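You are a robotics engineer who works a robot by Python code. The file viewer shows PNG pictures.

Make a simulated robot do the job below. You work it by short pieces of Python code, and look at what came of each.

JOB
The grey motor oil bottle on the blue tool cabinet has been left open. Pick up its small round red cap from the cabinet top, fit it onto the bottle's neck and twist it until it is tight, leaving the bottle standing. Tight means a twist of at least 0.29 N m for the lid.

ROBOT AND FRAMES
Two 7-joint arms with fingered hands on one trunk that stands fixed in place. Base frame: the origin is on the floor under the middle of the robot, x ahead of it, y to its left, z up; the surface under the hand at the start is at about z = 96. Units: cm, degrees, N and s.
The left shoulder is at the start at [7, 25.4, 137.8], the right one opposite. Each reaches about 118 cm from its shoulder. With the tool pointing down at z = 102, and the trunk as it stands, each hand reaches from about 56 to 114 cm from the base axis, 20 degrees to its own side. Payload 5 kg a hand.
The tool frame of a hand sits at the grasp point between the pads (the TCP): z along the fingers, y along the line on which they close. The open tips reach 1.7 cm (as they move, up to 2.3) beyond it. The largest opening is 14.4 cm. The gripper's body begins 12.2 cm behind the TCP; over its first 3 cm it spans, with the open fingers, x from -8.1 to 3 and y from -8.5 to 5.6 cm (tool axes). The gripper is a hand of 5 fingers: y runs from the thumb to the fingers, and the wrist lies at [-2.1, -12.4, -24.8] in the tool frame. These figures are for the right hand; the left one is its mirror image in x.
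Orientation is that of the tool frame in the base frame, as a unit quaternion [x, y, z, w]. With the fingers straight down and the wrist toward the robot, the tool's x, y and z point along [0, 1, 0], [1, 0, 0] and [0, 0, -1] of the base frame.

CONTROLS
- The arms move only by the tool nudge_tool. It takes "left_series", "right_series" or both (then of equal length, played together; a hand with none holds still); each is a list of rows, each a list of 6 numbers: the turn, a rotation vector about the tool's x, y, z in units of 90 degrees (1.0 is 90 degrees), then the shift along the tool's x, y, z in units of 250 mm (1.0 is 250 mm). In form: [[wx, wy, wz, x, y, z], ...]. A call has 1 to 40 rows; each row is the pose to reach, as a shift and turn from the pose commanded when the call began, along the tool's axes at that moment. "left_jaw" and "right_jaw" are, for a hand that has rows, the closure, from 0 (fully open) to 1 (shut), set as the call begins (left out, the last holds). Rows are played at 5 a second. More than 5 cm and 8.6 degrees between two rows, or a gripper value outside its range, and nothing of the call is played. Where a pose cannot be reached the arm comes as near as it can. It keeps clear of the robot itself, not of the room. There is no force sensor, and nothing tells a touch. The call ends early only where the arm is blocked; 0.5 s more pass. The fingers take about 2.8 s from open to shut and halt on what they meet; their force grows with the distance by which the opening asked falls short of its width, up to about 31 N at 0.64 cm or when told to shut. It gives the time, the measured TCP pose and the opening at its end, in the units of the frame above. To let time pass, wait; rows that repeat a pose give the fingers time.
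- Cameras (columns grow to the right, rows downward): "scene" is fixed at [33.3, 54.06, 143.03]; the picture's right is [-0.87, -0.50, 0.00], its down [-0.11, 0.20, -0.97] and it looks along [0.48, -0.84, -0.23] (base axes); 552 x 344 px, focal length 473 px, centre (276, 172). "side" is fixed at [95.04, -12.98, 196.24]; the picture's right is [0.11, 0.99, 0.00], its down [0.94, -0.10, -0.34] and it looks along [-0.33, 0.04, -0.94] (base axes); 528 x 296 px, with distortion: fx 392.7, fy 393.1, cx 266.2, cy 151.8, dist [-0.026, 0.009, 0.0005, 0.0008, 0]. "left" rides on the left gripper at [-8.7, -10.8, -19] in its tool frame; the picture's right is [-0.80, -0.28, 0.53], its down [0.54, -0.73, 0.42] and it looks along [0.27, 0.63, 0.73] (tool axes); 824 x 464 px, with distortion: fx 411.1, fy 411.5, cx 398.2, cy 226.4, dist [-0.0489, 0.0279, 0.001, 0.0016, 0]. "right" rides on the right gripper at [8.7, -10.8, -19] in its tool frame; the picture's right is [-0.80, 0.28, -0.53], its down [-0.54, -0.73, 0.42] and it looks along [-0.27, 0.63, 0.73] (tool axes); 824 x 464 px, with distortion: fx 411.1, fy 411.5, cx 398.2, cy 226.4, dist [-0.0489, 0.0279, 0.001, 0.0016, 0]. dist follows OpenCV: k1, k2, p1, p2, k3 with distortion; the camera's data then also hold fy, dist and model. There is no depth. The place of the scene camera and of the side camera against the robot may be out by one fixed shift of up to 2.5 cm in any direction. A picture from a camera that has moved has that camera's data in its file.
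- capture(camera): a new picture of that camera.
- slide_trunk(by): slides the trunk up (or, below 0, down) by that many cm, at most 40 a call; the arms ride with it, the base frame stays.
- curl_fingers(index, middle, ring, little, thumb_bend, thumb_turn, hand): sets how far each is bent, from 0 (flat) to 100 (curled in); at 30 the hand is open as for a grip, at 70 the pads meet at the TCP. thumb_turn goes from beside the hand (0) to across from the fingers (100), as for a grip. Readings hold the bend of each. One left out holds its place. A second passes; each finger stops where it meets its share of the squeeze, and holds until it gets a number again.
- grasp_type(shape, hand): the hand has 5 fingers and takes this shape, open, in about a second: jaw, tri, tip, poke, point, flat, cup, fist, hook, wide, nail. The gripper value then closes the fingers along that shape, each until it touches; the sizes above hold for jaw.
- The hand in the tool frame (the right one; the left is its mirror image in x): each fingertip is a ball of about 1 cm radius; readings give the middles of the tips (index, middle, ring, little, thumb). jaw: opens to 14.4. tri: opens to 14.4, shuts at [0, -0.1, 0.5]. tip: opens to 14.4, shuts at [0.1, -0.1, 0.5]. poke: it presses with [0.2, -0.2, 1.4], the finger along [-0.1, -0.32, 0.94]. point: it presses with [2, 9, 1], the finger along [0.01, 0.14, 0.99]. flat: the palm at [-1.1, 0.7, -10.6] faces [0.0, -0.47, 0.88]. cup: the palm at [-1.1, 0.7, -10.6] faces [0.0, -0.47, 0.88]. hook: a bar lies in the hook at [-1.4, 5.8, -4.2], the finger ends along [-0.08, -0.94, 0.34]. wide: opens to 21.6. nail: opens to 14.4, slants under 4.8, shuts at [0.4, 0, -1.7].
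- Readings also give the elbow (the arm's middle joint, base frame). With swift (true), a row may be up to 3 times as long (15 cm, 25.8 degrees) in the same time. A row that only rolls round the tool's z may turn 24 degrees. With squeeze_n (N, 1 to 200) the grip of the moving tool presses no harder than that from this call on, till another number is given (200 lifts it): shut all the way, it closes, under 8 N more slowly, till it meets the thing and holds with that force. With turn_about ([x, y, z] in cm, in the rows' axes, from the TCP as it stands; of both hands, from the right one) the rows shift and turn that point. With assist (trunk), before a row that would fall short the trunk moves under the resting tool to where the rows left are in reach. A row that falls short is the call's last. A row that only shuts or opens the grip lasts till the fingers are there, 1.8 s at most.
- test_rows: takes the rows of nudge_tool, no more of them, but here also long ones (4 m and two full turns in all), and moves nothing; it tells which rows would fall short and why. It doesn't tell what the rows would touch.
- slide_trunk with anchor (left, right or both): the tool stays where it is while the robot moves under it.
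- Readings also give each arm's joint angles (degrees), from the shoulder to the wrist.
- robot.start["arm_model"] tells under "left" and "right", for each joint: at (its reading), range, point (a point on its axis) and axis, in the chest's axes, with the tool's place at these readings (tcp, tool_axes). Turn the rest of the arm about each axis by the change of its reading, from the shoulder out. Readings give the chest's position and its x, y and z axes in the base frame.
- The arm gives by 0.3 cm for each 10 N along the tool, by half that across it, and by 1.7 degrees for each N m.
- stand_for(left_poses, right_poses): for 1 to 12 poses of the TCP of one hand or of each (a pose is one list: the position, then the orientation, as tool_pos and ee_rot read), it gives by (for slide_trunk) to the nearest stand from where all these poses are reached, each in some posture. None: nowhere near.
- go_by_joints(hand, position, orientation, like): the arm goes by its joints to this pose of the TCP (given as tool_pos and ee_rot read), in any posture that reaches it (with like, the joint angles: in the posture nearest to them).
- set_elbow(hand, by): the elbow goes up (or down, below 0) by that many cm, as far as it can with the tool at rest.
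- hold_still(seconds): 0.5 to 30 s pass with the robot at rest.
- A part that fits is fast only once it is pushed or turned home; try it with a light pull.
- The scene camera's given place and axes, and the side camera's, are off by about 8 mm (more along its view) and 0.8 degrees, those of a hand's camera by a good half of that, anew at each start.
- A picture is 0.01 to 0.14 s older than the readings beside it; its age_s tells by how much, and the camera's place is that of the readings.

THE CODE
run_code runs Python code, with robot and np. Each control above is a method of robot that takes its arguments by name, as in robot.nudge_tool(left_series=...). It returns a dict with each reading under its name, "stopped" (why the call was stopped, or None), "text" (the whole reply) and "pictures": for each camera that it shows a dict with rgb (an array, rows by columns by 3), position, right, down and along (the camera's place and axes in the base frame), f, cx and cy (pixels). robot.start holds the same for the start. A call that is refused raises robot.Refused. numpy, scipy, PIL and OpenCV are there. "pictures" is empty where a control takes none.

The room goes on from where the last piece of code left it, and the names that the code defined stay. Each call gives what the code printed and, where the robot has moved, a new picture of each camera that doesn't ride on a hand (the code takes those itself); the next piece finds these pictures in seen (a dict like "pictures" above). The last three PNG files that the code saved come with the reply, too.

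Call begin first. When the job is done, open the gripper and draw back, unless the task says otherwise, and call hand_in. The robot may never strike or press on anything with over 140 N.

Request:
begin()

```text
The code runs in /workdir/runs/start0.
t: 0.0
left_tool_pos: [70.14, 23.11, 132.77]
left_ee_rot: [0.707, 0.707, 0.001, -0.001]
left_opening: 14.36
left_shape: jaw
left_bend: [30.0, 30.0, 30.0, 30.0, 30.0, 97.0]
left_fingertips: [[-0.93, 8.13, 0.49], [1.58, 8.18, 0.57], [3.95, 8.34, -0.01], [6.09, 8.03, -2.63], [-0.03, -8.27, 0.29]]
left_joint angles: [69.1, 37.7, -33.3, 115.9, 53.4, -115.7, 46.9]
left_elbow: [43.76, 52.36, 127.03]
right_tool_pos: [72.7, -41.78, 134.06]
right_ee_rot: [0.707, 0.708, -0.001, -0.002]
right_opening: 14.36
right_shape: jaw
right_bend: [30.0, 30.0, 30.0, 30.0, 30.0, 97.0]
right_fingertips: [[0.98, 8.07, 0.52], [-1.6, 8.24, 0.57], [-3.94, 8.34, -0.03], [-6.05, 8.0, -2.57], [-0.03, -8.35, 0.32]]
right_joint angles: [70.8, 58.2, -35.0, 106.4, 65.5, -99.7, 32.6]
right_elbow: [32.86, -64.26, 131.46]
trunk travel left (down, up): [-47.5, 46.5]
chest position: [0.8, -0.12, 137.56]
chest axes: [[1.0, 0.0002, -0.0057], [-0.0002, 1.0, 0.0008], [0.0057, -0.0008, 1.0]]
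at 0 s; pictures: scene, side
```

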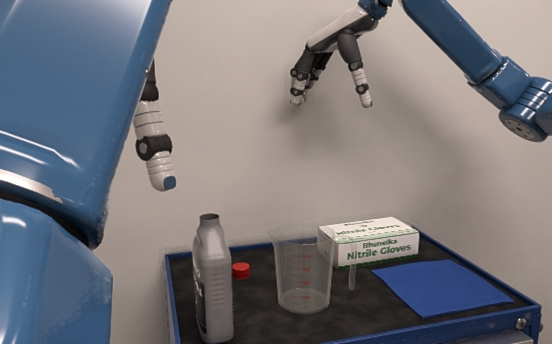

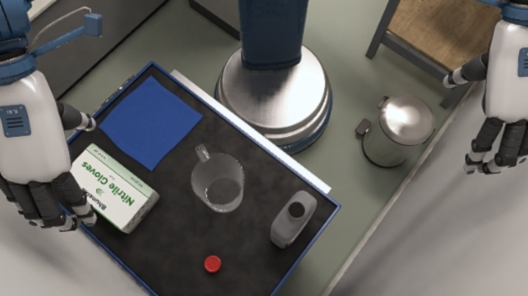

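```python
import cv2, json
from PIL import Image
print(robot.start.keys())
print(robot.start['arm_model'])
P={}
for c in ['scene','side','left','right']:
    r=robot.capture(camera=c)
    p=r['pictures'][c]; P[c]=p
    print(c,{k:v for k,v in p.items() if k!='rgb'})
Image.fromarray(P['left']['rgb']).save('l.png')
Image.fromarray(P['right']['rgb']).save('r.png')
a=cv2.resize(P['scene']['rgb'],None,fx=2.5,fy=2.5,interpolation=cv2.INTER_CUBIC)
Image.fromarray(a).save('s.png')
print(r['text'])
```

```text
dict_keys(['stopped', 'text', 't', 'left_tool_pos', 'left_ee_rot', 'left_opening', 'left_shape', 'left_bend', 'left_fingertips', 'left_joint angles', 'left_elbow', 'right_tool_pos', 'right_ee_rot', 'right_opening', 'right_shape', 'right_bend', 'right_fingertips', 'right_joint angles', 'right_elbow', 'trunk travel left (down, up)', 'chest position', 'chest axes', 'pictures', 'arm_model'])
{'left': {'at': [69.09, 37.73, -33.3, 115.93, 53.45, -115.71, 46.9], 'range': [[-66.0, 170.0], [-23.0, 147.0], [-147.0, 147.0], [2.0, 144.0], [-164.0, 164.0], [-115.0, 115.0], [-172.0, 172.0]], 'point': [[6.22, 17.28, 0.07], [6.22, 25.48, 0.06], [16.61, 34.07, -3.85], [43.01, 52.59, -10.64], [49.37, 44.77, -0.55], [55.93, 25.45, 20.59], [59.29, 25.45, 16.23]], 'axis': [[0.0, -1.0, 0.0008], [0.3515, 0.0008, 0.9362], [-0.7405, -0.6117, 0.2785], [0.2858, -0.6616, -0.6932], [-0.2234, 0.6575, -0.7196], [-0.5784, -0.6836, -0.4451], [-0.6101, 0.0003, 0.7924]], 'slides': [False, False, False, False, False, False, False], 'tcp': [68.62, 23.31, -4.1], 'tool_axes': [[-0.0002, 1.0, -0.0005], [0.9999, 0.0003, 0.0104], [0.0104, -0.0005, -0.9999]]}, 'right': {'at': [70.84, 58.16, -35.02, 106.38, 65.5, -99.75, 32.55], 'range': [[-66.0, 170.0], [-23.0, 147.0], [-147.0, 147.0], [2.0, 144.0], [-164.0, 164.0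], [-115.0, 115.0], [-172.0, 172.0]], 'point': [[6.22, -17.06, 0.09], [6.22, -25.26, 0.1], [13.23, -37.19, -2.28], [32.14, -63.96, -5.67], [42.22, -59.19, 3.22], [58.54, -43.6, 22.03], [61.89, -43.6, 17.67]], 'axis': [[0.0, -1.0, 0.0008], [-0.3228, -0.0008, -0.9465], [0.4994, -0.8496, -0.1696], [-0.4731, -0.4314, 0.7681], [0.5555, 0.5306, 0.6402], [0.426, -0.8428, 0.3289], [0.6097, -0.0011, -0.7926]], 'slides': [False, False, False, False, False, False, False], 'tcp': [71.22, -41.5, -2.67], 'tool_axes': [[0.0005, 1.0, -0.0009], [1.0, -0.0005, 0.01], [0.01, -0.0009, -0.9999]]}}
scene {'position': array([ 33.3 ,  54.06, 143.03]), 'right': array([-0.8681, -0.4964,  0.    ]), 'down': array([-0.1138,  0.1991, -0.9733]), 'along': array([ 0.4831, -0.845 , -0.2294]), 'f': 472.6, 'cx': 276.0, 'cy': 172.0, 'age_s': 0.025}
side {'position': array([ 95.04, -12.98, 196.24]), 'right': array([0.1088, 0.9941, 0.    ]), 'down': array([ 0.9364, -0.1025, -0.3357]), 'along': array([-0.3337,  0.0365, -0.942 ]), 'f': 392.7, 'cx': 266.2, 'cy': 151.8, 'fy': 393.1, 'dist': array([-0.026 ,  0.009 ,  0.0005,  0.0008,  0.    ]), 'model': 'radial', 'age_s': 0.024}
left {'position': array([ 59.25,  14.3 , 151.76]), 'right': array([-0.2845, -0.7954, -0.5351]), 'down': array([-0.7265,  0.5431, -0.4211]), 'along': array([ 0.6255,  0.2689, -0.7324]), 'f': 411.1, 'cx': 398.2, 'cy': 226.4, 'fy': 411.5, 'dist': array([-0.0489,  0.0279,  0.001 ,  0.0016,  0.    ]), 'model': 'radial', 'age_s': 0.052}
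right {'position': array([ 61.92, -32.98, 153.06]), 'right': array([ 0.2848, -0.7967,  0.5331]), 'down': array([-0.7266, -0.5421, -0.422 ]), 'along': array([ 0.6252, -0.2672, -0.7333]), 'f': 411.1, 'cx': 398.2, 'cy': 226.4, 'fy': 411.5, 'dist': array([-0.0489,  0.0279,  0.001 ,  0.0016,  0.    ]), 'model': 'radial', 'age_s': 0.03}
taken
at 0 s; pictures: l.png, r.png, s.png
```

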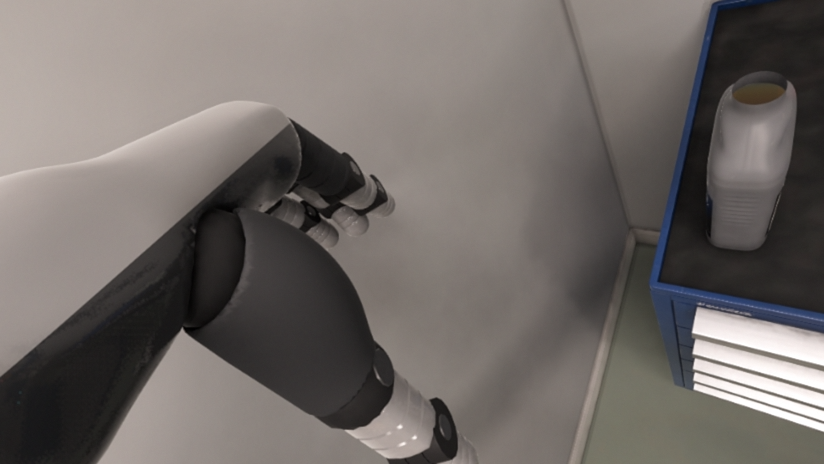

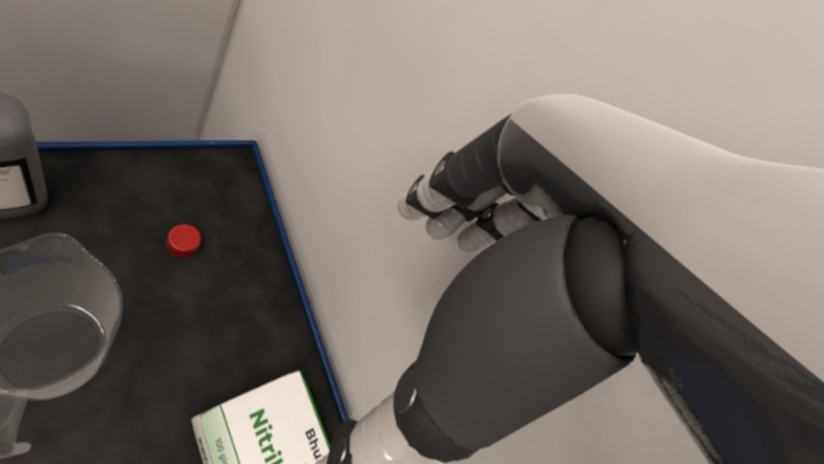

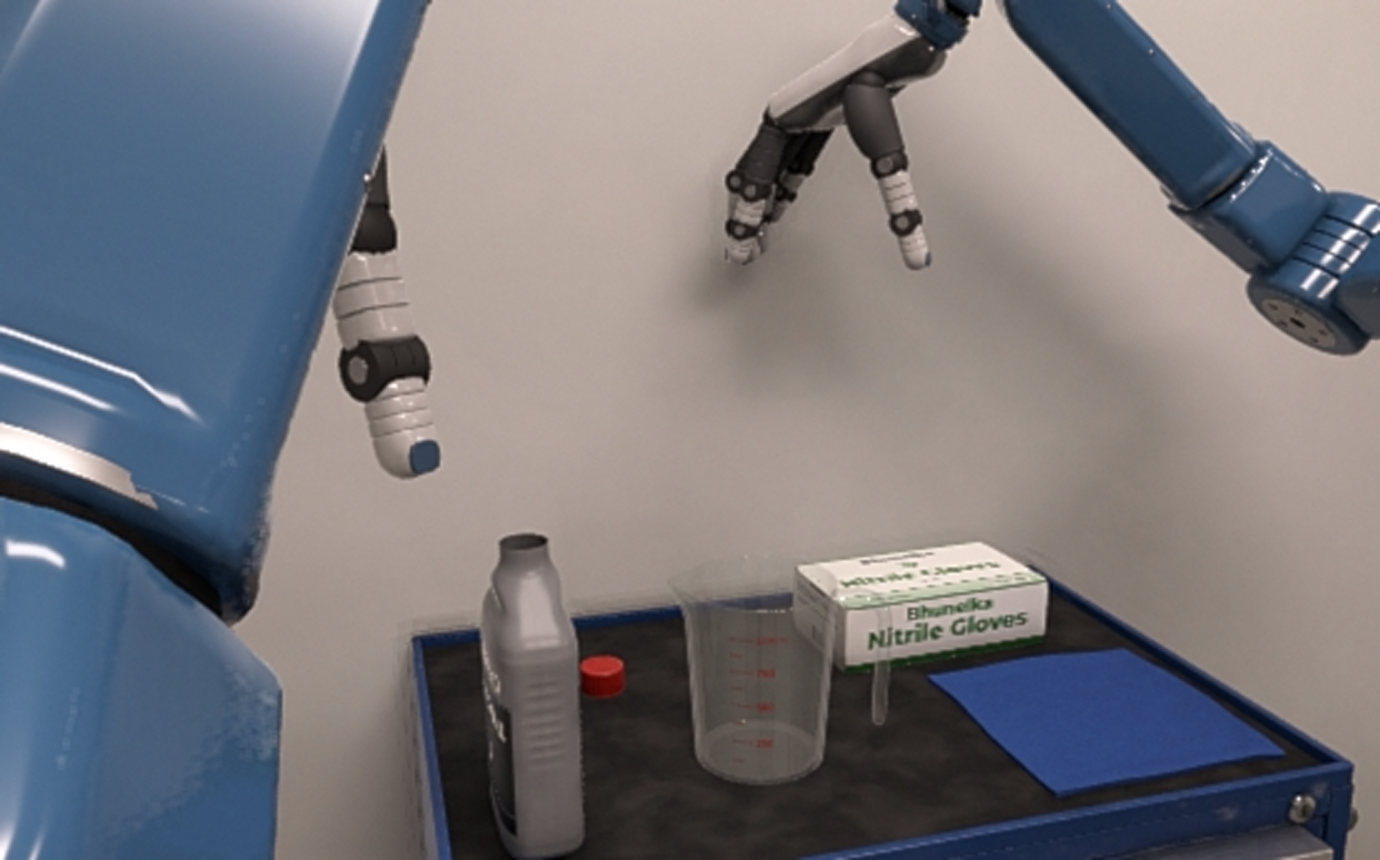

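```python
from scipy.spatial.transform import Rotation as Rot
np.set_printoptions(precision=2,suppress=True,linewidth=160)
def KD(p):
    K=np.array([[p['f'],0,p['cx']],[0,p.get('fy',p['f']),p['cy']],[0,0,1.]])
    D=np.array(p.get('dist',np.zeros(5)),float)
    return K,D
def RM(p):
    M=np.array([p['right'],p['down'],p['along']],float).T
    u,s,vt=np.linalg.svd(M); return u@vt
def ray(p,uv):
    K,D=KD(p)
    x=cv2.undistortPoints(np.array([[uv]],float),K,D)[0,0]
    d=RM(p)@np.array([x[0],x[1],1.]); return np.array(p['position'],float),d/np.linalg.norm(d)
def proj(p,X):
    K,D=KD(p); X=np.atleast_2d(np.array(X,float))
    Xc=(X-p['position'])@RM(p)
    return cv2.projectPoints(Xc,np.zeros(3),np.zeros(3),K,D)[0].reshape(-1,2)
def onz(p,uv,z):
    o,d=ray(p,uv); return o+d*(z-o[2])/d[2]
def tri(obs):
    A=np.zeros((3,3));b=np.zeros(3)
    rs=[ray(p,uv) for p,uv in obs]
    for o,d in rs:
        M=np.eye(3)-np.outer(d,d);A+=M;b+=M@o
    X=np.linalg.solve(A,b)
    return X,[round(float(np.linalg.norm((np.eye(3)-np.outer(d,d))@(X-o))),2) for o,d in rs]
def crop(p,u,v,w,h,s,name=None):
    im=p['rgb'] if isinstance(p,dict) else p
    u0=int(max(0,u-w//2));v0=int(max(0,v-h//2))
    a=cv2.resize(im[v0:v0+h,u0:u0+w],None,fx=s,fy=s,interpolation=cv2.INTER_CUBIC)
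    if name: Image.fromarray(a).save(name)
    print(name,'origin',u0,v0,'scale',s)
    return a
print('cap',tri([(P['scene'],(241,265.5)),(P['side'],(212.5,263.5)),(P['right'],(184,238))]))
print('neck',tri([(P['scene'],(209.3,216.5)),(P['side'],(297,209.5)),(P['left'],(759.5,88))]))
print('corner front left',tri([(P['side'],(340,206)),(P['left'],(652,283))]))
print('corner back left',tri([(P['scene'],(165,255)),(P['right'],(255,142)),(P['left'],(714,3))]))
print('corner front right',tri([(P['scene'],(540,305)),(P['side'],(152,62))]))
crop(P['side'],264,148,528,296,2.5,'side.png');
crop(P['left'],740,160,168,240,4,'l.png');
```

```text
cap (array([ 86.95, -25.32,  98.99]), [0.72, 0.48, 1.06])
neck (array([ 79.77,  -5.42, 117.69]), [0.3, 0.51, 0.78])
corner front left (array([76.32,  7.43, 97.53]), [0.6, 0.6])
corner back left (array([107.56, -24.37,  97.49]), [1.02, 0.5, 0.53])
corner front right (array([ 30.23, -38.72,  99.35]), [0.17, 0.17])
side.png origin 0 0 scale 2.5
l.png origin 656 40 scale 4
at 0 s; pictures: side.png, l.png
```

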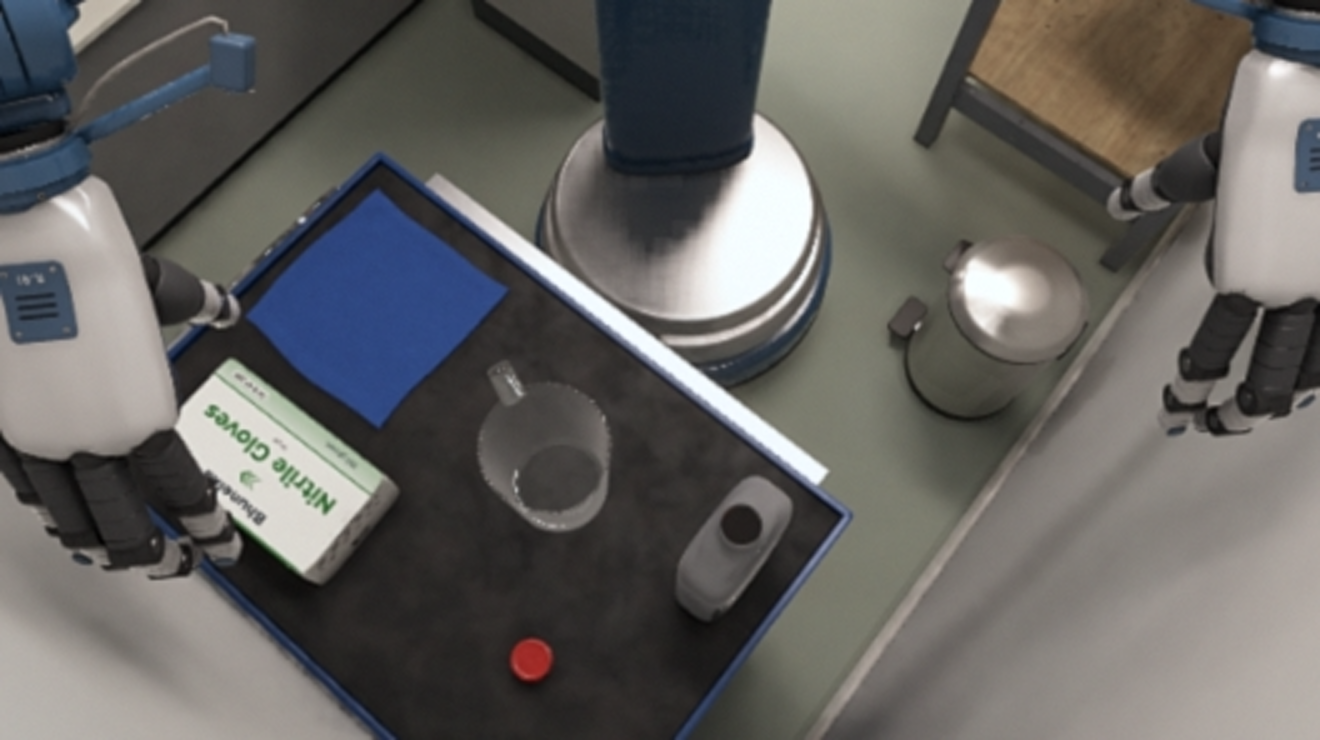

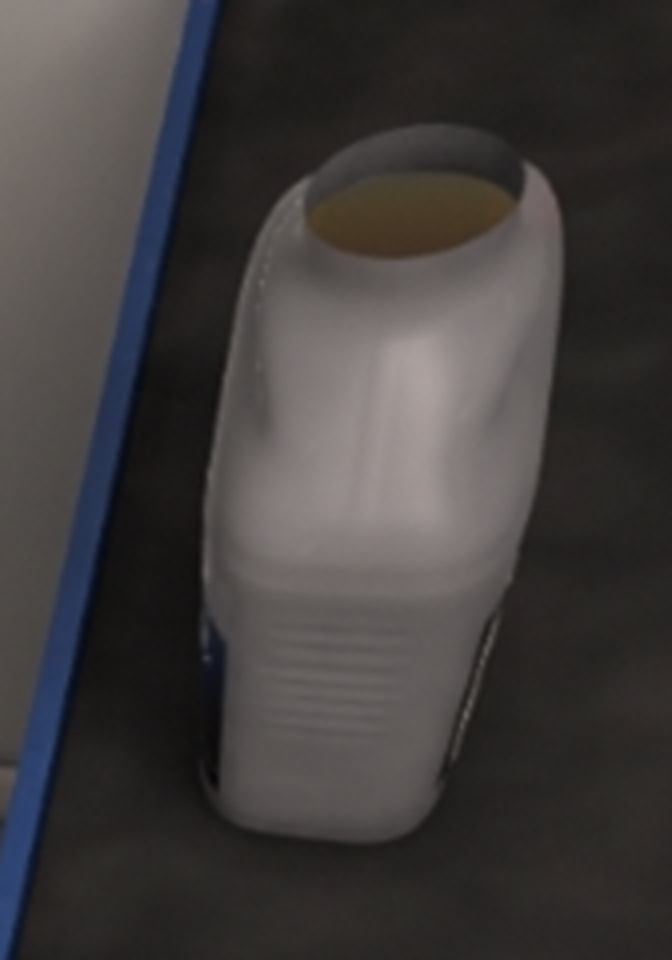

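```python
S=P['side']
for uv in [(1190,210),(1050,400),(900,600),(810,735)]:
    print('left wall foot',onz(S,np.array(uv)/2.5,0),onz(S,np.array(uv)/2.5,6))
L=P['left']
for uv in [(572,464),(631,232),(655,238)]:
    print('L wall',onz(L,uv,0),onz(L,uv,6))
print('corner line',tri([(L,(600,130)),(P['right'],(222,60))]))
for nm,uv,z in [('bottle far low',(700,615),97),('jug rim',(545,450),111),('jug base',(560,485),96.5),('box',(400,490),104),('box',(320,582),104),('box',(230,360),104),('cap',(531,660),99),('fl',(850,515),98),('fr',(381,155),98),('l2',(680,738),98),('b2',(385,738),98)]:
    print(nm,onz(S,np.array(uv)/2.5,z))
for uv in [(711,243),(760,247),(738,250)]:
    print('bottle foot L',onz(L,uv,96.5))
for uv in [(0,220),(43,209)]:
    print('bottle foot R',onz(P['right'],uv,96.5))
```

```text
left wall foot [ -2.22 117.77   0.  ] [  0.75 113.77   6.  ]
left wall foot [38.91 74.87  0.  ] [40.62 72.18  6.  ]
left wall foot [76.3  35.49  0.  ] [76.87 34.01  6.  ]
left wall foot [99.12 13.95  0.  ] [98.99 13.13  6.  ]
L wall [69.04 45.23  0.  ] [68.65 44.    6.  ]
L wall [125.09 -11.7    0.  ] [122.48 -10.67   6.  ]
L wall [118.86 -16.36   0.  ] [116.5  -15.15   6.  ]
corner line (array([115.56,  -7.7 ,  88.53]), [8.54, 8.54])
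bottle far low [84.83 -8.43 97.  ]
jug rim [ 70.35 -21.18 111.  ]
jug base [ 70.07 -21.28  96.5 ]
box [ 70.78 -36.01 104.  ]
box [ 78.77 -43.64 104.  ]
box [ 55.49 -52.93 104.  ]
cap [ 87.47 -25.1   99.  ]
fl [76.75  7.83 98.  ]
fr [ 29.14 -39.03  98.  ]
l2 [ 96.   -11.72  98.  ]
b2 [ 93.04 -39.43  98.  ]
bottle foot L [77.13 -1.09 96.5 ]
bottle foot L [74.24 -4.35 96.5 ]
bottle foot L [75.03 -2.57 96.5 ]
bottle foot R [77.87 -8.93 96.5 ]
bottle foot R [ 81.2  -10.92  96.5 ]
at 0 s; pictures: none, as the robot has not moved
```

```python
from scipy.spatial.transform import Slerp
ST=dict(robot.start)
CMD={h:[np.array(ST[h+'_tool_pos'],float),Rot.from_quat(ST[h+'_ee_rot'])] for h in ['left','right']}
def upd(r):
    for k,v in r.items():
        if k!='pictures': ST[k]=v
    return r
def meas(h): return np.array(ST[h+'_tool_pos'],float),Rot.from_quat(ST[h+'_ee_rot'])
def down(yaw):
    a=np.radians(yaw); y=np.array([np.cos(a),np.sin(a),0]); z=np.array([0,0,-1.]); return Rot.from_matrix(np.array([np.cross(y,z),y,z]).T)
def uv_(p): return np.array([(p[0]-p[1])/2**.5,(p[0]+p[1])/2**.5,p[2]])
def interp(p0,R0,p1,R1,dl,da,n=None):
    ang=np.degrees((R0.inv()*R1).magnitude())
    if n is None: n=int(max(1,np.ceil(np.linalg.norm(p1-p0)/dl),np.ceil(ang/da)))
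    rv=(R0.inv()*R1).as_rotvec()
    return [(p0+(p1-p0)*t,R0*Rot.from_rotvec(rv*t)) for t in np.arange(1,n+1)/n]
def rows_of(h,poses):
    p0,R0=CMD[h]
    return [list(map(float,np.r_[(R0.inv()*R).as_rotvec()/(np.pi/2),R0.inv().apply(p-p0)/25.])) for p,R in poses]
def show(h):
    p,R=meas(h); pc,Rc=CMD[h]
    print(h,'t',ST['t'],'pos',p,'err',p-pc,'rot err(base,deg)',np.degrees((R*Rc.inv()).as_rotvec()),'open',ST[h+'_opening'],'elbow',ST[h+'_elbow'],'uv',uv_(ST[h+'_elbow'])[:2],'q',ST[h+'_joint angles'],'stopped',ST['stopped'])
def play(h,poses,jaw=None,quiet=False,**kw):
    a={h+'_series':rows_of(h,poses)}
    if jaw is not None: a[h+'_jaw']=float(jaw)
    r=upd(robot.nudge_tool(**a,**kw))
    if r['stopped']:
        print('STOPPED',r['text']); CMD[h]=list(meas(h))
    else: CMD[h]=[np.array(poses[-1][0],float),poses[-1][1]]
    if not quiet: show(h)
    return r
def path(h,wps,dl=3,da=6):
    p0,R0=CMD[h]; out=[]
    for p,R in wps:
        p=p0 if p is None else np.array(p,float); R=R0 if R is None else R
        out+=interp(p0,R0,p,R,dl,da); p0,R0=p,R
    return out
def move(h,p=None,R=None,dl=3,da=6,**kw):
    ps=path(h,[(p,R)],dl,da)
    for i in range(0,len(ps),40):
        r=play(h,ps[i:i+40],**kw)
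        if r['stopped']: break
    return r
def test(h,wps):
    p0,R0=CMD[h]
    ps=path(h,wps,12,20)
    r=robot.test_rows(**{h+'_series':rows_of(h,ps)}); print(len(ps),'rows:',r['text']); return r
LOG=[]
def cap(c,name=None):
    r=upd(robot.capture(camera=c)); p=dict(r['pictures'][c])
    if c in('left','right'): p['tool']=meas(c)
    p['cam']=c; LOG.append(p); p['id']=len(LOG)-1
    if name: Image.fromarray(p['rgb']).save(name); print(name,'id',p['id'])
    return p
for c in P:
    P[c]=dict(P[c]);P[c]['cam']=c
    if c in('left','right'): P[c]['tool']=meas(c)
test('right',[((78,-28,130),down(15)),((86,-25,115),down(30)),((87,-25,98),down(30))])
test('right',[((80,-5,132),down(30)),((80,-5,119),down(30)),(None,down(100)),(None,down(0)),(None,down(-70))])
```

```text
6 rows: every row is in reach
right fingertips at the last pose, as now bent (base frame): [[93.6, -20.1, 97.7], [95.0, -22.2, 97.7], [96.2, -24.2, 98.3], [97.0, -26.2, 100.9], [79.9, -29.0, 97.9]]
19 rows: every row is in reach
right fingertips at the last pose, as now bent (base frame): [[83.6, -12.2, 118.7], [81.3, -13.1, 118.6], [79.2, -14.0, 119.2], [77.0, -14.5, 121.8], [77.2, 2.9, 118.8]]
at 0 s; pictures: scene, side
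```

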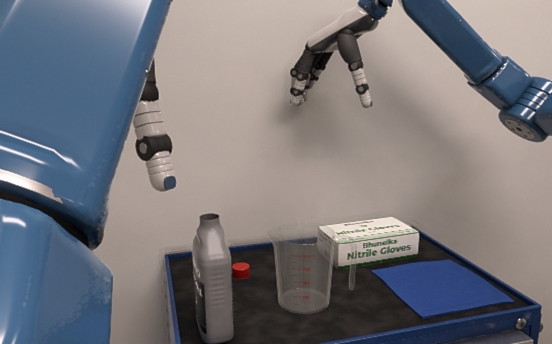

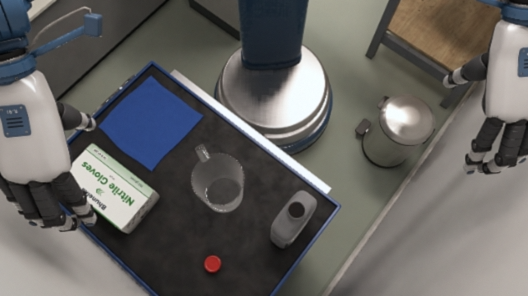

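```python
move('right',(76,-30,132),down(10))
A1=cap('right','r1.png')
move('right',(82,-22,128),down(30))
A2=cap('right','r2.png')
```

```text
right t 1.6 pos [ 76.11 -29.69 132.11] err [0.11 0.31 0.11] rot err(base,deg) [-0.05 -0.41 -0.18] open 14.36 elbow [39.35, -57.86, 130.28] uv [ 68.74 -13.09] q [72.3, 47.2, -39.2, 105.7, 62.6, -98.6, 31.7] stopped None
r1.png id 0
right t 3.8 pos [ 82.02 -21.98 128.4 ] err [0.02 0.02 0.4 ] rot err(base,deg) [-0.21 -0.14 -0.16] open 14.38 elbow [44.43, -52.44, 128.77] uv [68.5  -5.66] q [72.2, 38.2, -41.9, 94.3, 66.1, -90.6, 12.1] stopped None
r2.png id 1
at 4 s; pictures: scene, side, r1.png, r2.png
```

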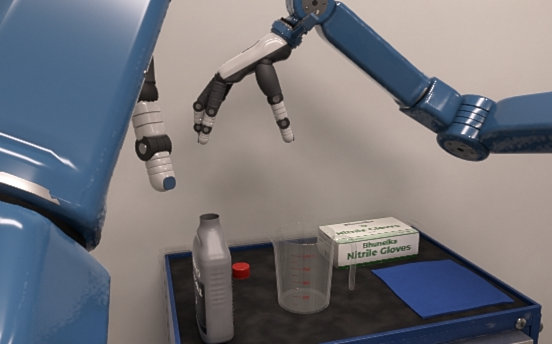

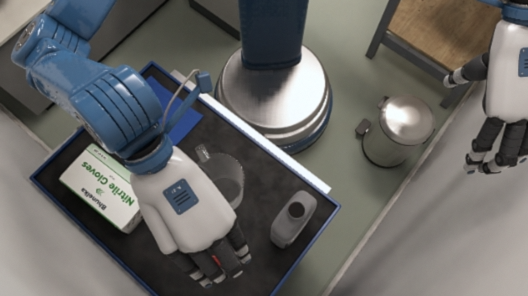

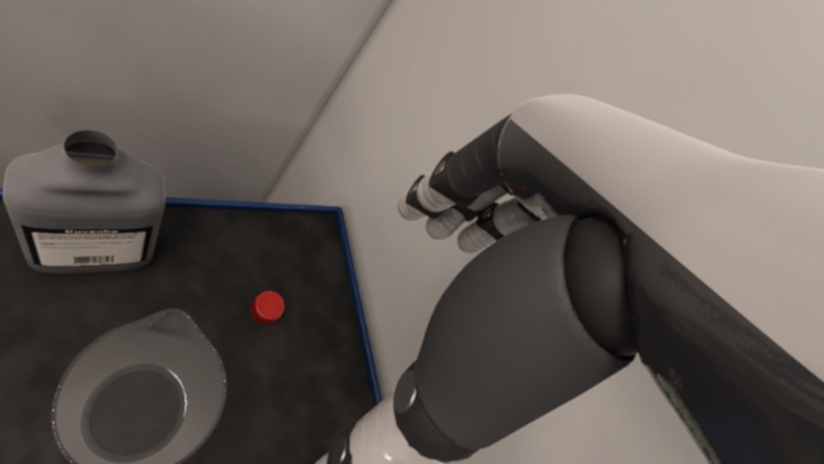

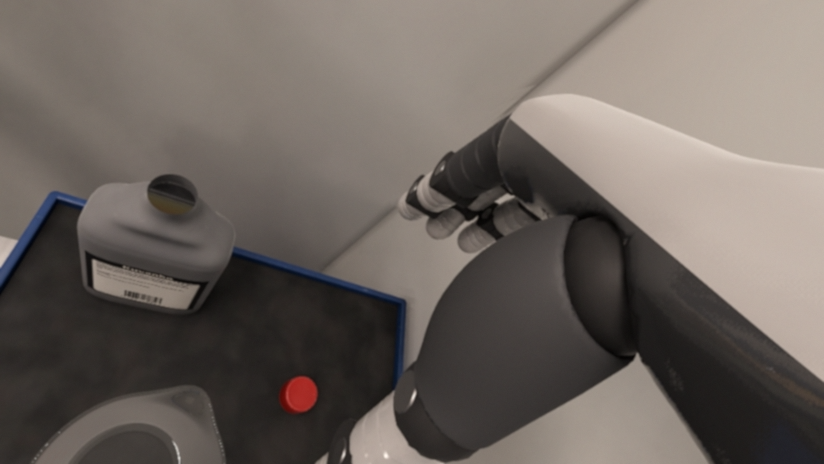

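```python
print(ST['text'])
move('right',(80,-12,130),down(60))
A3=cap('right','r1.png')
move('right',(80,-8,130),down(20))
A4=cap('right','r2.png')
move('right',(78,-14,130),down(-25))
A5=cap('right','r3.png')
print(ST['chest position'],ST['trunk travel left (down, up)'])
```

```text
taken
right t 5.7 pos [ 80.05 -11.89 130.16] err [0.05 0.11 0.16] rot err(base,deg) [ 0.22 -0.06 -0.02] open 14.38 elbow [48.12, -46.53, 129.59] uv [66.93  1.12] q [75.6, 29.6, -42.5, 87.5, 80.0, -91.7, -11.1] stopped None
r1.png id 2
right t 7.5 pos [ 80.11  -7.88 130.1 ] err [0.11 0.12 0.1 ] rot err(base,deg) [-0.13 -0.19 -0.21] open 14.38 elbow [49.55, -44.42, 130.25] uv [66.45  3.63] q [77.3, 26.9, -48.8, 97.8, 56.2, -96.6, 34.3] stopped None
r2.png id 3
right t 10.3 pos [ 77.94 -13.85 130.22] err [-0.06  0.15  0.22] rot err(base,deg) [ 0.03 -0.25 -0.07] open 14.38 elbow [48.17, -47.03, 139.64] uv [67.32  0.81] q [90.8, 32.0, -68.7, 102.1, 55.2, -110.2, 81.7] stopped None
r3.png id 4
[0.89, 0.13, 137.61] [-47.5, 46.5]
at 10 s; pictures: scene, side, r1.png, r2.png, r3.png
```

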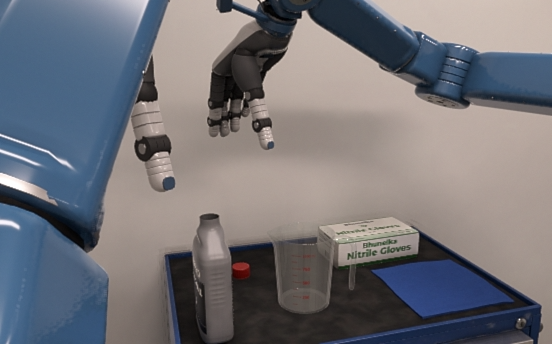

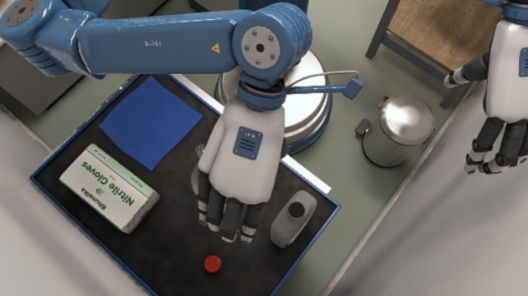

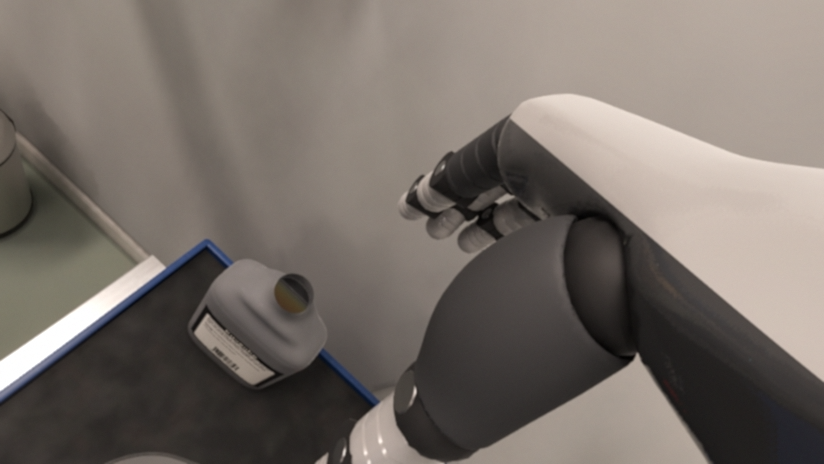

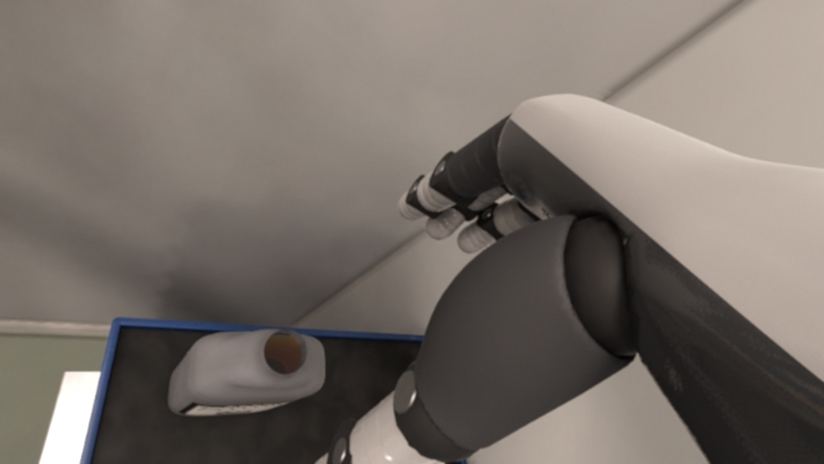

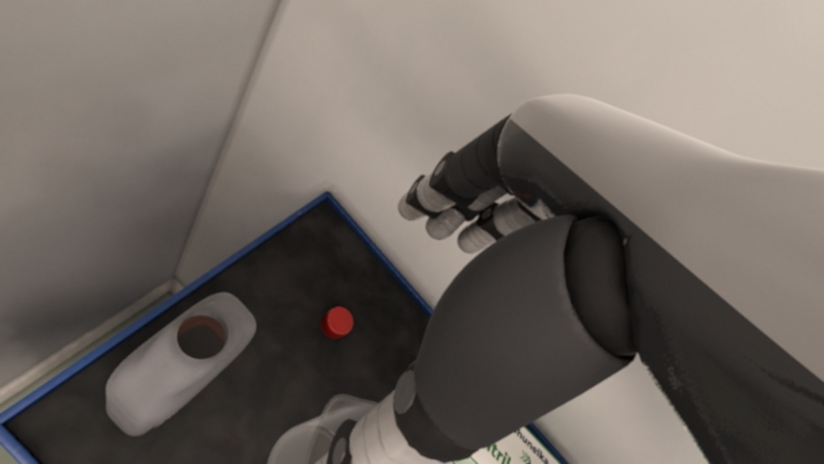

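```python
def montage(items,w,s,name,cols=3,gain=1.0):
    tiles=[]
    for p,(u,v) in items:
        im=np.pad(p['rgb'],((w,w),(w,w),(0,0)))
        u0=int(u-w//2);v0=int(v-w//2)
        t=cv2.resize(im[v0+w:v0+2*w,u0+w:u0+2*w],None,fx=s,fy=s,interpolation=cv2.INTER_CUBIC)
        t=np.clip(255*(t/255.)**(1/gain),0,255).astype(np.uint8)
        tiles.append(t)
    while len(tiles)%cols: tiles.append(np.zeros_like(tiles[0]))
    M=np.vstack([np.hstack(tiles[i:i+cols]) for i in range(0,len(tiles),cols)])
    Image.fromarray(M).save(name); return M
neckv=[(A1,(90,147)),(A2,(172,194)),(A3,(293,294)),(A4,(285,352)),(A5,(202,337)),(P['left'],(760,88))]
montage(neckv,80,5,'m1.png',gain=1.5)
capv=[(P['right'],(184,240)),(A1,(268,306)),(A2,(299,394)),(A5,(338,322))]
montage(capv,60,6,'m2.png',cols=2,gain=1.3);
```

```text
at 10 s; pictures: m1.png, m2.png
```

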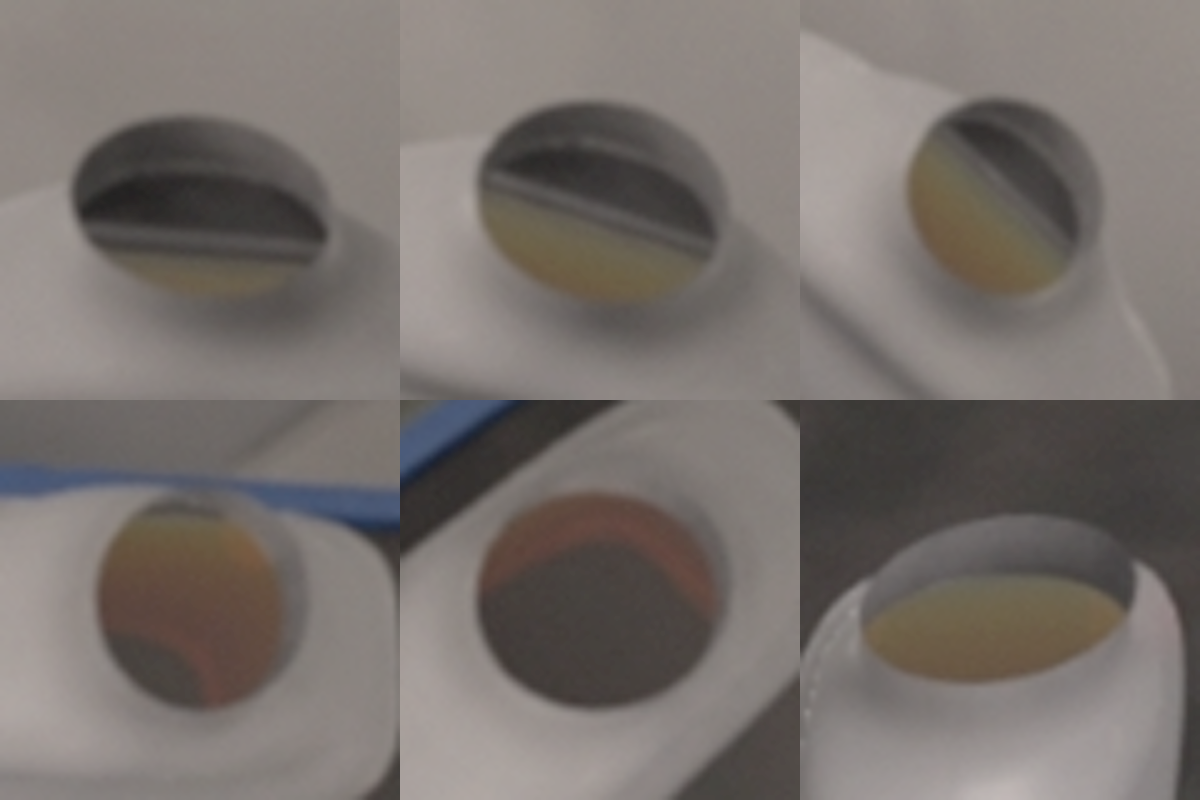

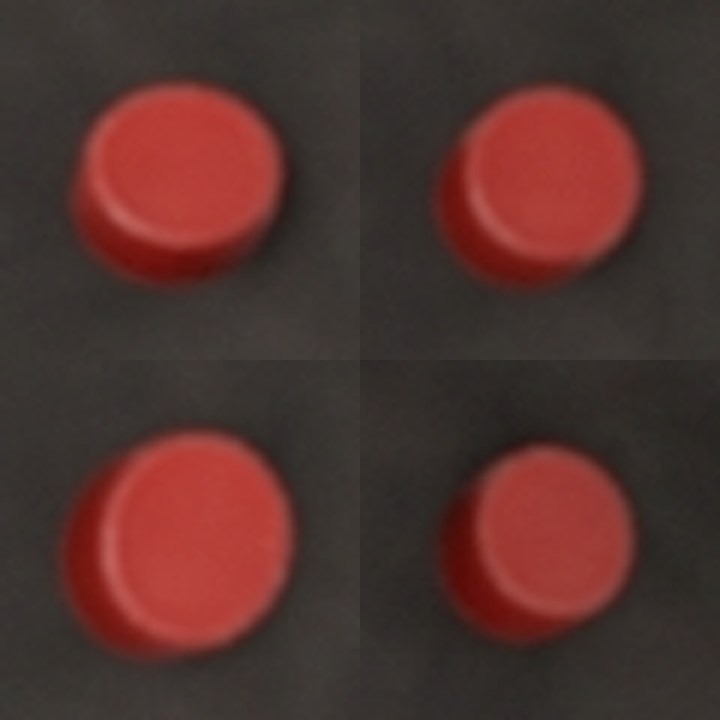

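```python
from scipy.optimize import least_squares
def corr(p,c):
    # c: rotation (deg, camera axes), shift (cm, camera axes)
    q=dict(p); M=RM(p); M2=M@Rot.from_rotvec(np.radians(c[:3])).as_matrix()
    q['position']=np.array(p['position'])+M@c[3:6]; q['right'],q['down'],q['along']=M2.T
    return q
TH=np.linspace(0,2*np.pi,72,endpoint=False)
def circ(c,r,R=None):
    X=np.c_[r*np.cos(TH),r*np.sin(TH),0*TH]
    if R is not None: X=R.apply(X)
    return np.array(c)+X
def m2px(ctr,w,s,tile,cols,xy):
    u0=int(ctr[0]-w//2);v0=int(ctr[1]-w//2)
    x=xy[0]-(tile%cols)*w*s;y=xy[1]-(tile//cols)*w*s
    return np.array([u0+(x+.5)/s-.5,v0+(y+.5)/s-.5])
bb=[(72,115,331,299),(477,100,727,307),(907,96,1103,298),(97,490,308,711),(477,490,729,711),(861,514,1136,684)]
NECK=[]
for i,((p,c),b) in enumerate(zip(neckv,bb)):
    NECK.append((p,np.r_[m2px(c,80,5,i,3,b[:2]),m2px(c,80,5,i,3,b[2:])]))
DIRS=np.c_[np.cos(TH[::6]),np.sin(TH[::6])]
def redpts(p,c,w=60,s=4,thr=None):
    u0=int(max(0,c[0]-w//2));v0=int(max(0,c[1]-w//2))
    t=cv2.resize(p['rgb'][v0:v0+w,u0:u0+w],None,fx=s,fy=s,interpolation=cv2.INTER_CUBIC).astype(float)
    red=t[...,0]-t[...,1]
    if thr is None: thr=38
    m=(red>thr).astype(np.uint8)
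    cs,_=cv2.findContours(m,cv2.RETR_EXTERNAL,cv2.CHAIN_APPROX_NONE)
    cn=max(cs,key=cv2.contourArea)[:,0,:].astype(float)
    return (cn+.5)/s-.5+[u0,v0]
CAPO=[(p,(redpts(p,c)@DIRS.T).max(0)) for p,c in capv]
CORN=[[(A2,(53,192)),(A3,(208,239.5)),(A4,(116,318))],[(P['right'],(256,141)),(A1,(342,207.5)),(A2,(405.5,299)),(A5,(329,191.5))]]
def res(x):
    c=x[:6];n=x[6:10];k=x[10:15];cs=x[15:21].reshape(2,3);out=[]
    for p,b in NECK:
        if p['cam']!='right':continue
        q=proj(corr(p,c),circ(n[:3],n[3]));out+=list(np.r_[q.min(0),q.max(0)]-b)
    for p,b in CAPO:
        q=proj(corr(p,c),np.r_[circ(k[:3],k[3]-.1),circ(k[:3]-[0,0,.15],k[3]),circ(k[:3]-[0,0,k[4]],k[3])]);out+=list(((q@DIRS.T).max(0)-b)*.6)
    for X,ob in zip(cs,CORN):
        for p,uv in ob: out+=list((proj(corr(p,c),X)[0]-uv)*.6)
    out+=list(c[:3]/.4)+list(c[3:]/.4)
    return np.array(out)
x0=np.r_[np.zeros(6),79.8,-5.4,117.7,1.8,87,-25,99,2,2,76.5,7.5,98,107,-24,98]
s=least_squares(res,x0);x=s.x
print('cam',x[:6],'neck',x[6:10],'cap',x[10:15],'corners',x[15:]);print(s.fun)
print('sd',np.sqrt(np.diag(np.linalg.inv(s.jac.T@s.jac))))
CR=x[:6].copy()
p=corr(A5,CR);tp,tR=A5['tool'];print(proj(p,tp+tR.apply(ST['right_fingertips'])),proj(A5,tp+tR.apply(ST['right_fingertips'])))
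crop(A5,450,215,140,100,8,'m1.png');
```

```text
cam [-0.25  0.56  0.36  0.22 -0.3   0.27] neck [ 79.64  -6.21 117.37   1.68] cap [ 86.86 -26.18  98.94   1.99   2.14] corners [ 76.25   7.27  96.93 108.21 -25.37  97.58]
[-0.04  1.09  0.36  0.03 -0.32 -0.32 -0.24 -2.03  0.22  1.82 -0.31  0.24 -0.12 -0.47 -0.2  -0.46  0.15 -1.49  0.34  1.78  0.03 -0.    0.24 -0.2  -0.31 -0.28
  0.03 -0.09  0.09  0.08  0.03 -0.03  0.24  0.26  0.62  0.44  0.05 -0.14 -0.2  -0.21 -0.49 -0.27 -0.19  0.01 -0.11 -0.36 -0.55 -0.37 -0.38 -0.28  0.06  0.36
  0.42  0.3   0.22  0.02  0.39  0.33  0.23  0.42  0.02 -0.08  0.28  0.62 -0.5  -0.33 -0.14  0.08  0.11 -0.52 -0.52  0.6   0.03 -0.15 -0.05 -0.53 -0.18  0.16
 -0.05  0.68 -0.14 -0.32 -0.63  1.39  0.91  0.56 -0.76  0.68]
sd [0.23 0.22 0.14 0.26 0.22 0.31 0.05 0.06 0.42 0.02 0.11 0.1  0.52 0.07 0.44 0.17 0.31 0.86 0.48 0.19 0.77]
[[409.06 211.32]
 [438.39 230.14]
 [469.32 243.28]
 [518.19 248.33]
 [333.9  487.72]] [[416.26 208.9 ]
 [445.13 227.86]
 [475.75 241.15]
 [524.44 246.26]
 [341.96 478.85]]
m1.png origin 380 165 scale 8
at 10 s; pictures: m1.png
```

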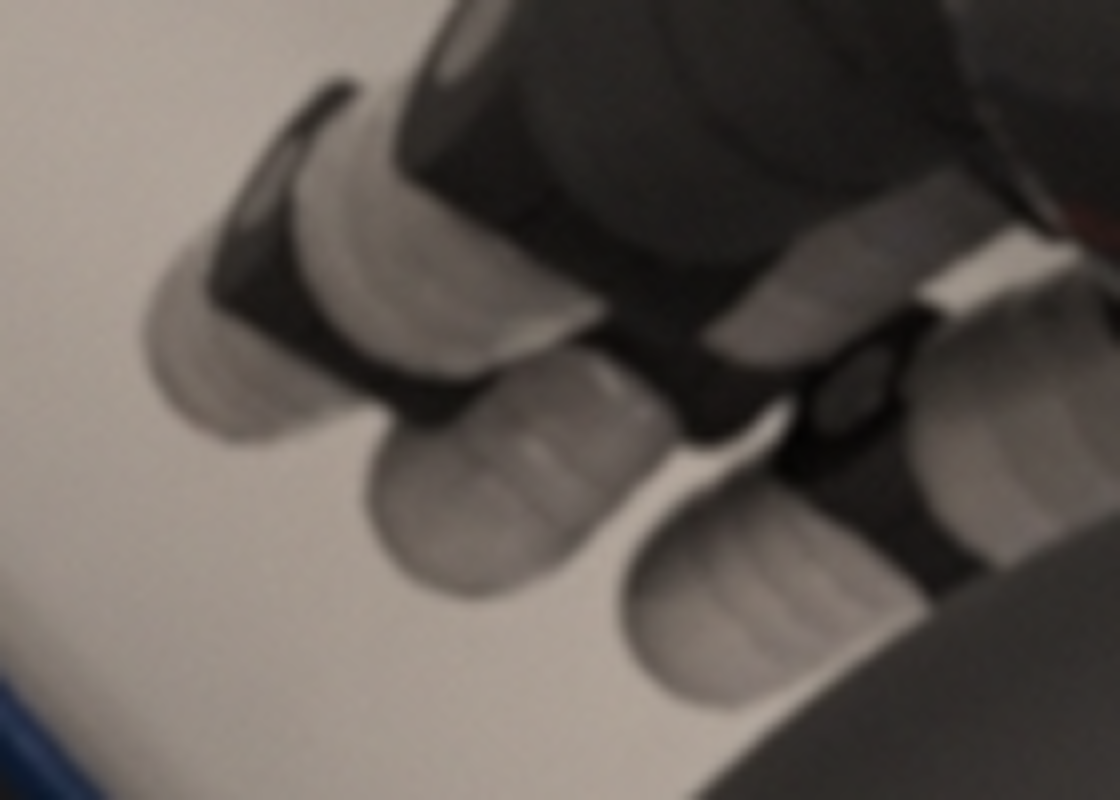

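```python
TIPS=[(A5,np.array([0.95,8.15,0.5]),(410.2,206.8)),(A5,np.array([-1.6,8.2,0.57]),(438.6,226.4)),(A5,np.array([-3.94,8.34,-0.02]),(470.8,239.6))]
def res2(x):
    out=list(res(x))
    for p,X,uv in TIPS:
        tp,tR=p['tool']; out+=list((proj(corr(p,x[:6]),tp+tR.apply(X))[0]-uv)*.6)
    return np.array(out)
s=least_squares(res2,x0);x=s.x
print('cam',x[:6],'neck',x[6:10],'cap',x[10:15],'corners',x[15:]);print(s.fun)
print('sd',np.sqrt(np.diag(np.linalg.inv(s.jac.T@s.jac))))
CR=x[:6].copy();NK=x[6:10].copy();CP=x[10:15].copy()
montage([(A1,(90,200)),(A2,(160,245)),(A3,(258,325)),(A4,(247,372)),(A5,(180,365)),(P['left'],(750,160))],200,2.5,'m1.png',gain=1.4);
```

```text
cam [-0.15  0.46  0.51  0.19 -0.07  0.47] neck [ 79.64  -6.27 117.15   1.68] cap [ 86.86 -26.16  98.71   1.99   2.14] corners [ 76.26   7.28  96.75 108.19 -25.36  97.38]
[-0.07  1.33  0.3   0.18 -0.71 -0.33 -0.59 -2.1  -0.18  1.79 -0.6   0.23 -0.09 -0.61 -0.09 -0.58  0.36 -2.05  0.56  1.16 -0.03  0.01  0.3  -0.11 -0.2  -0.19
  0.06 -0.09  0.03 -0.02 -0.09 -0.14  0.23  0.24  0.63  0.44  0.05 -0.14 -0.2  -0.22 -0.48 -0.26 -0.2   0.   -0.06 -0.36 -0.6  -0.43 -0.46 -0.36  0.01  0.35
  0.44  0.38  0.32  0.11  0.44  0.35  0.23  0.41 -0.01 -0.12  0.24  0.59 -0.49 -0.31 -0.11  0.13  0.07 -0.48 -0.47  0.58  0.04 -0.16 -0.13 -0.41 -0.18  0.16
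  0.08  0.58 -0.14 -0.29 -0.37  1.16  1.27  0.49 -0.17  1.18  0.48  0.54  0.62  0.86  0.03  0.64]
sd [0.22 0.22 0.12 0.13 0.13 0.13 0.05 0.05 0.13 0.02 0.11 0.1  0.33 0.07 0.44 0.17 0.31 0.75 0.48 0.19 0.65]
at 10 s; pictures: m1.png
```

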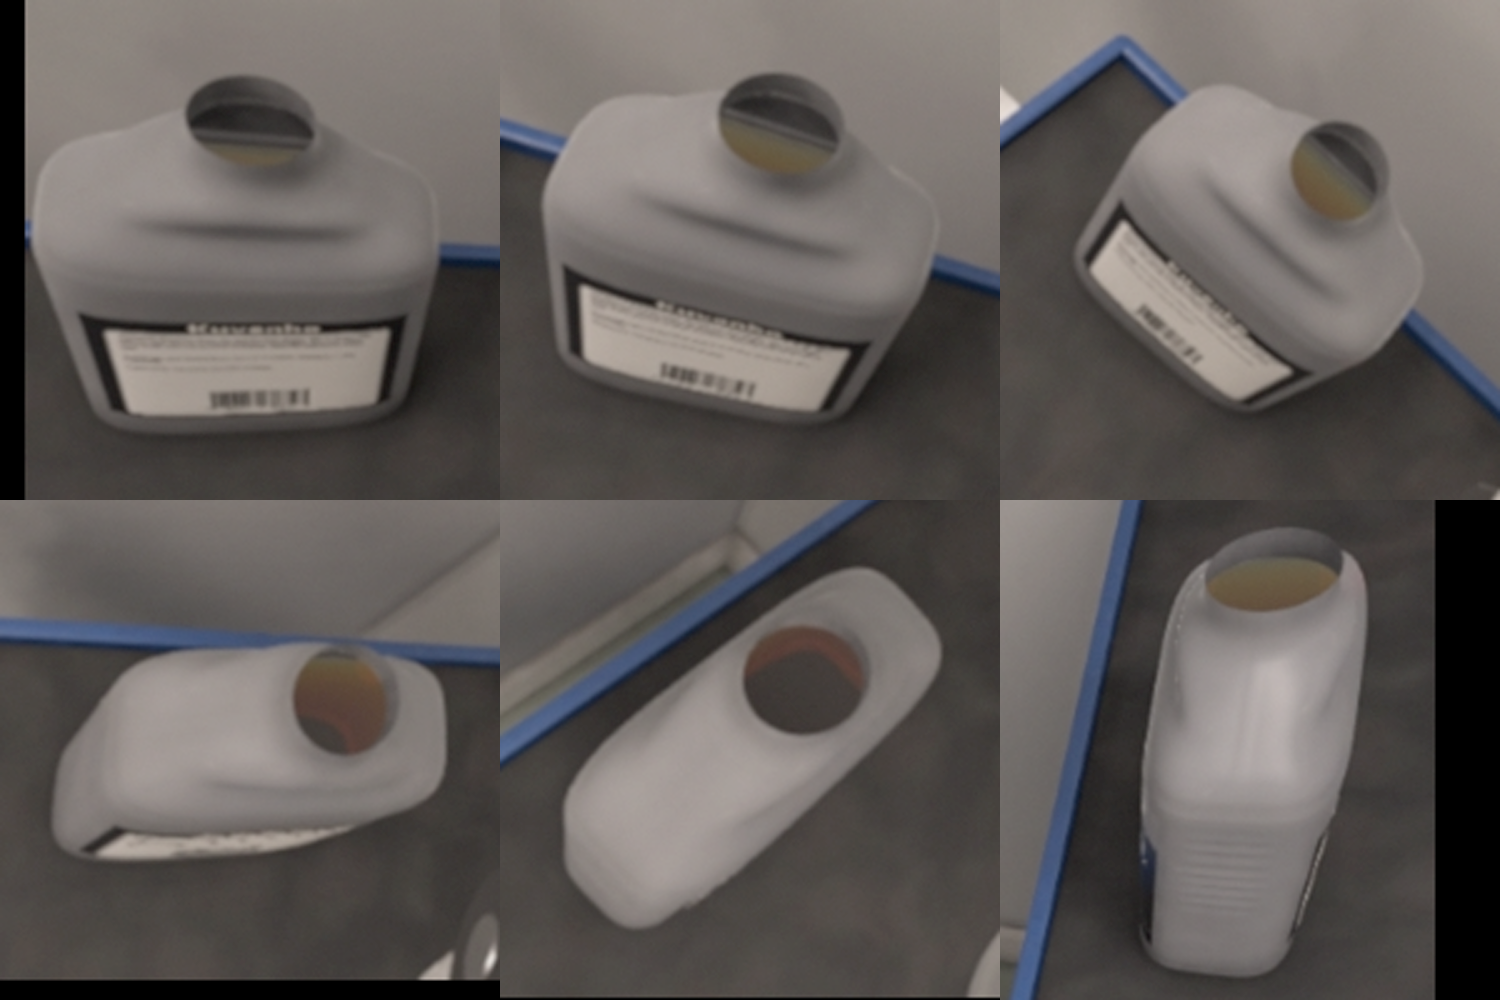

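```python
ctrs=[(90,200),(160,245),(258,325),(247,372),(180,365),(750,160)]
views=[corr(a,CR) for a in (A1,A2,A3,A4,A5)]
lab=[[(104,330),(580,284),(1125,220)],[(391,329),(851,348),(1293,371)],[(130,413),(584,357),(1089,266)],[(377,413),(817,410),(1243,401)]]
LB=[]
for l in lab:
    X,e=tri([(views[i],m2px(ctrs[i],200,2.5,i,3,l[i])) for i in range(3)]);LB.append(X);print(X,e)
for a,b in[(0,1),(2,3)]:
    d=LB[b]-LB[a];print(np.degrees(np.arctan2(d[1],d[0])),np.linalg.norm(d),(LB[a]+LB[b])/2)
def rrect(c,hd,a,b,z,n=4):
    t=TH;X=np.c_[a*np.sign(np.cos(t))*abs(np.cos(t))**(2/n),b*np.sign(np.sin(t))*abs(np.sin(t))**(2/n),0*t]
    return Rot.from_euler('z',hd,degrees=True).apply(X)+[c[0],c[1],z]
def overlay(p,curves,col=(0,255,0),s=1):
    im=cv2.resize(p['rgb'],None,fx=s,fy=s,interpolation=cv2.INTER_CUBIC).copy()
    for C in curves:
        q=(proj(p,C)+.5)*s-.5
        cv2.polylines(im,[np.round(q*16).astype(np.int32)],True,col,1,cv2.LINE_AA,4)
    return im
hd=-33;bc=np.array([79.0,-5.9])
cur=[rrect(bc,hd,6,2.6,z) for z in(96.5,111)]
montage([({'rgb':overlay(v,cur,s=2)},(c[0]*2,c[1]*2)) for v,c in zip(views+[P['left']],ctrs)],400,1.25,'m1.png',gain=1.4);
```

```text
[ 74.72  -5.06 106.97] [0.04, 0.09, 0.05]
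[ 81.16 -11.16 106.78] [0.03, 0.04, 0.05]
[74.93 -4.64 97.6 ] [0.1, 0.07, 0.1]
[ 81.96 -10.83  95.63] [0.15, 0.12, 0.25]
-43.49178246636887 8.871451853543842 [ 77.94  -8.11 106.88]
-41.35543361949259 9.575333318588381 [78.45 -7.74 96.61]
at 10 s; pictures: m1.png
```

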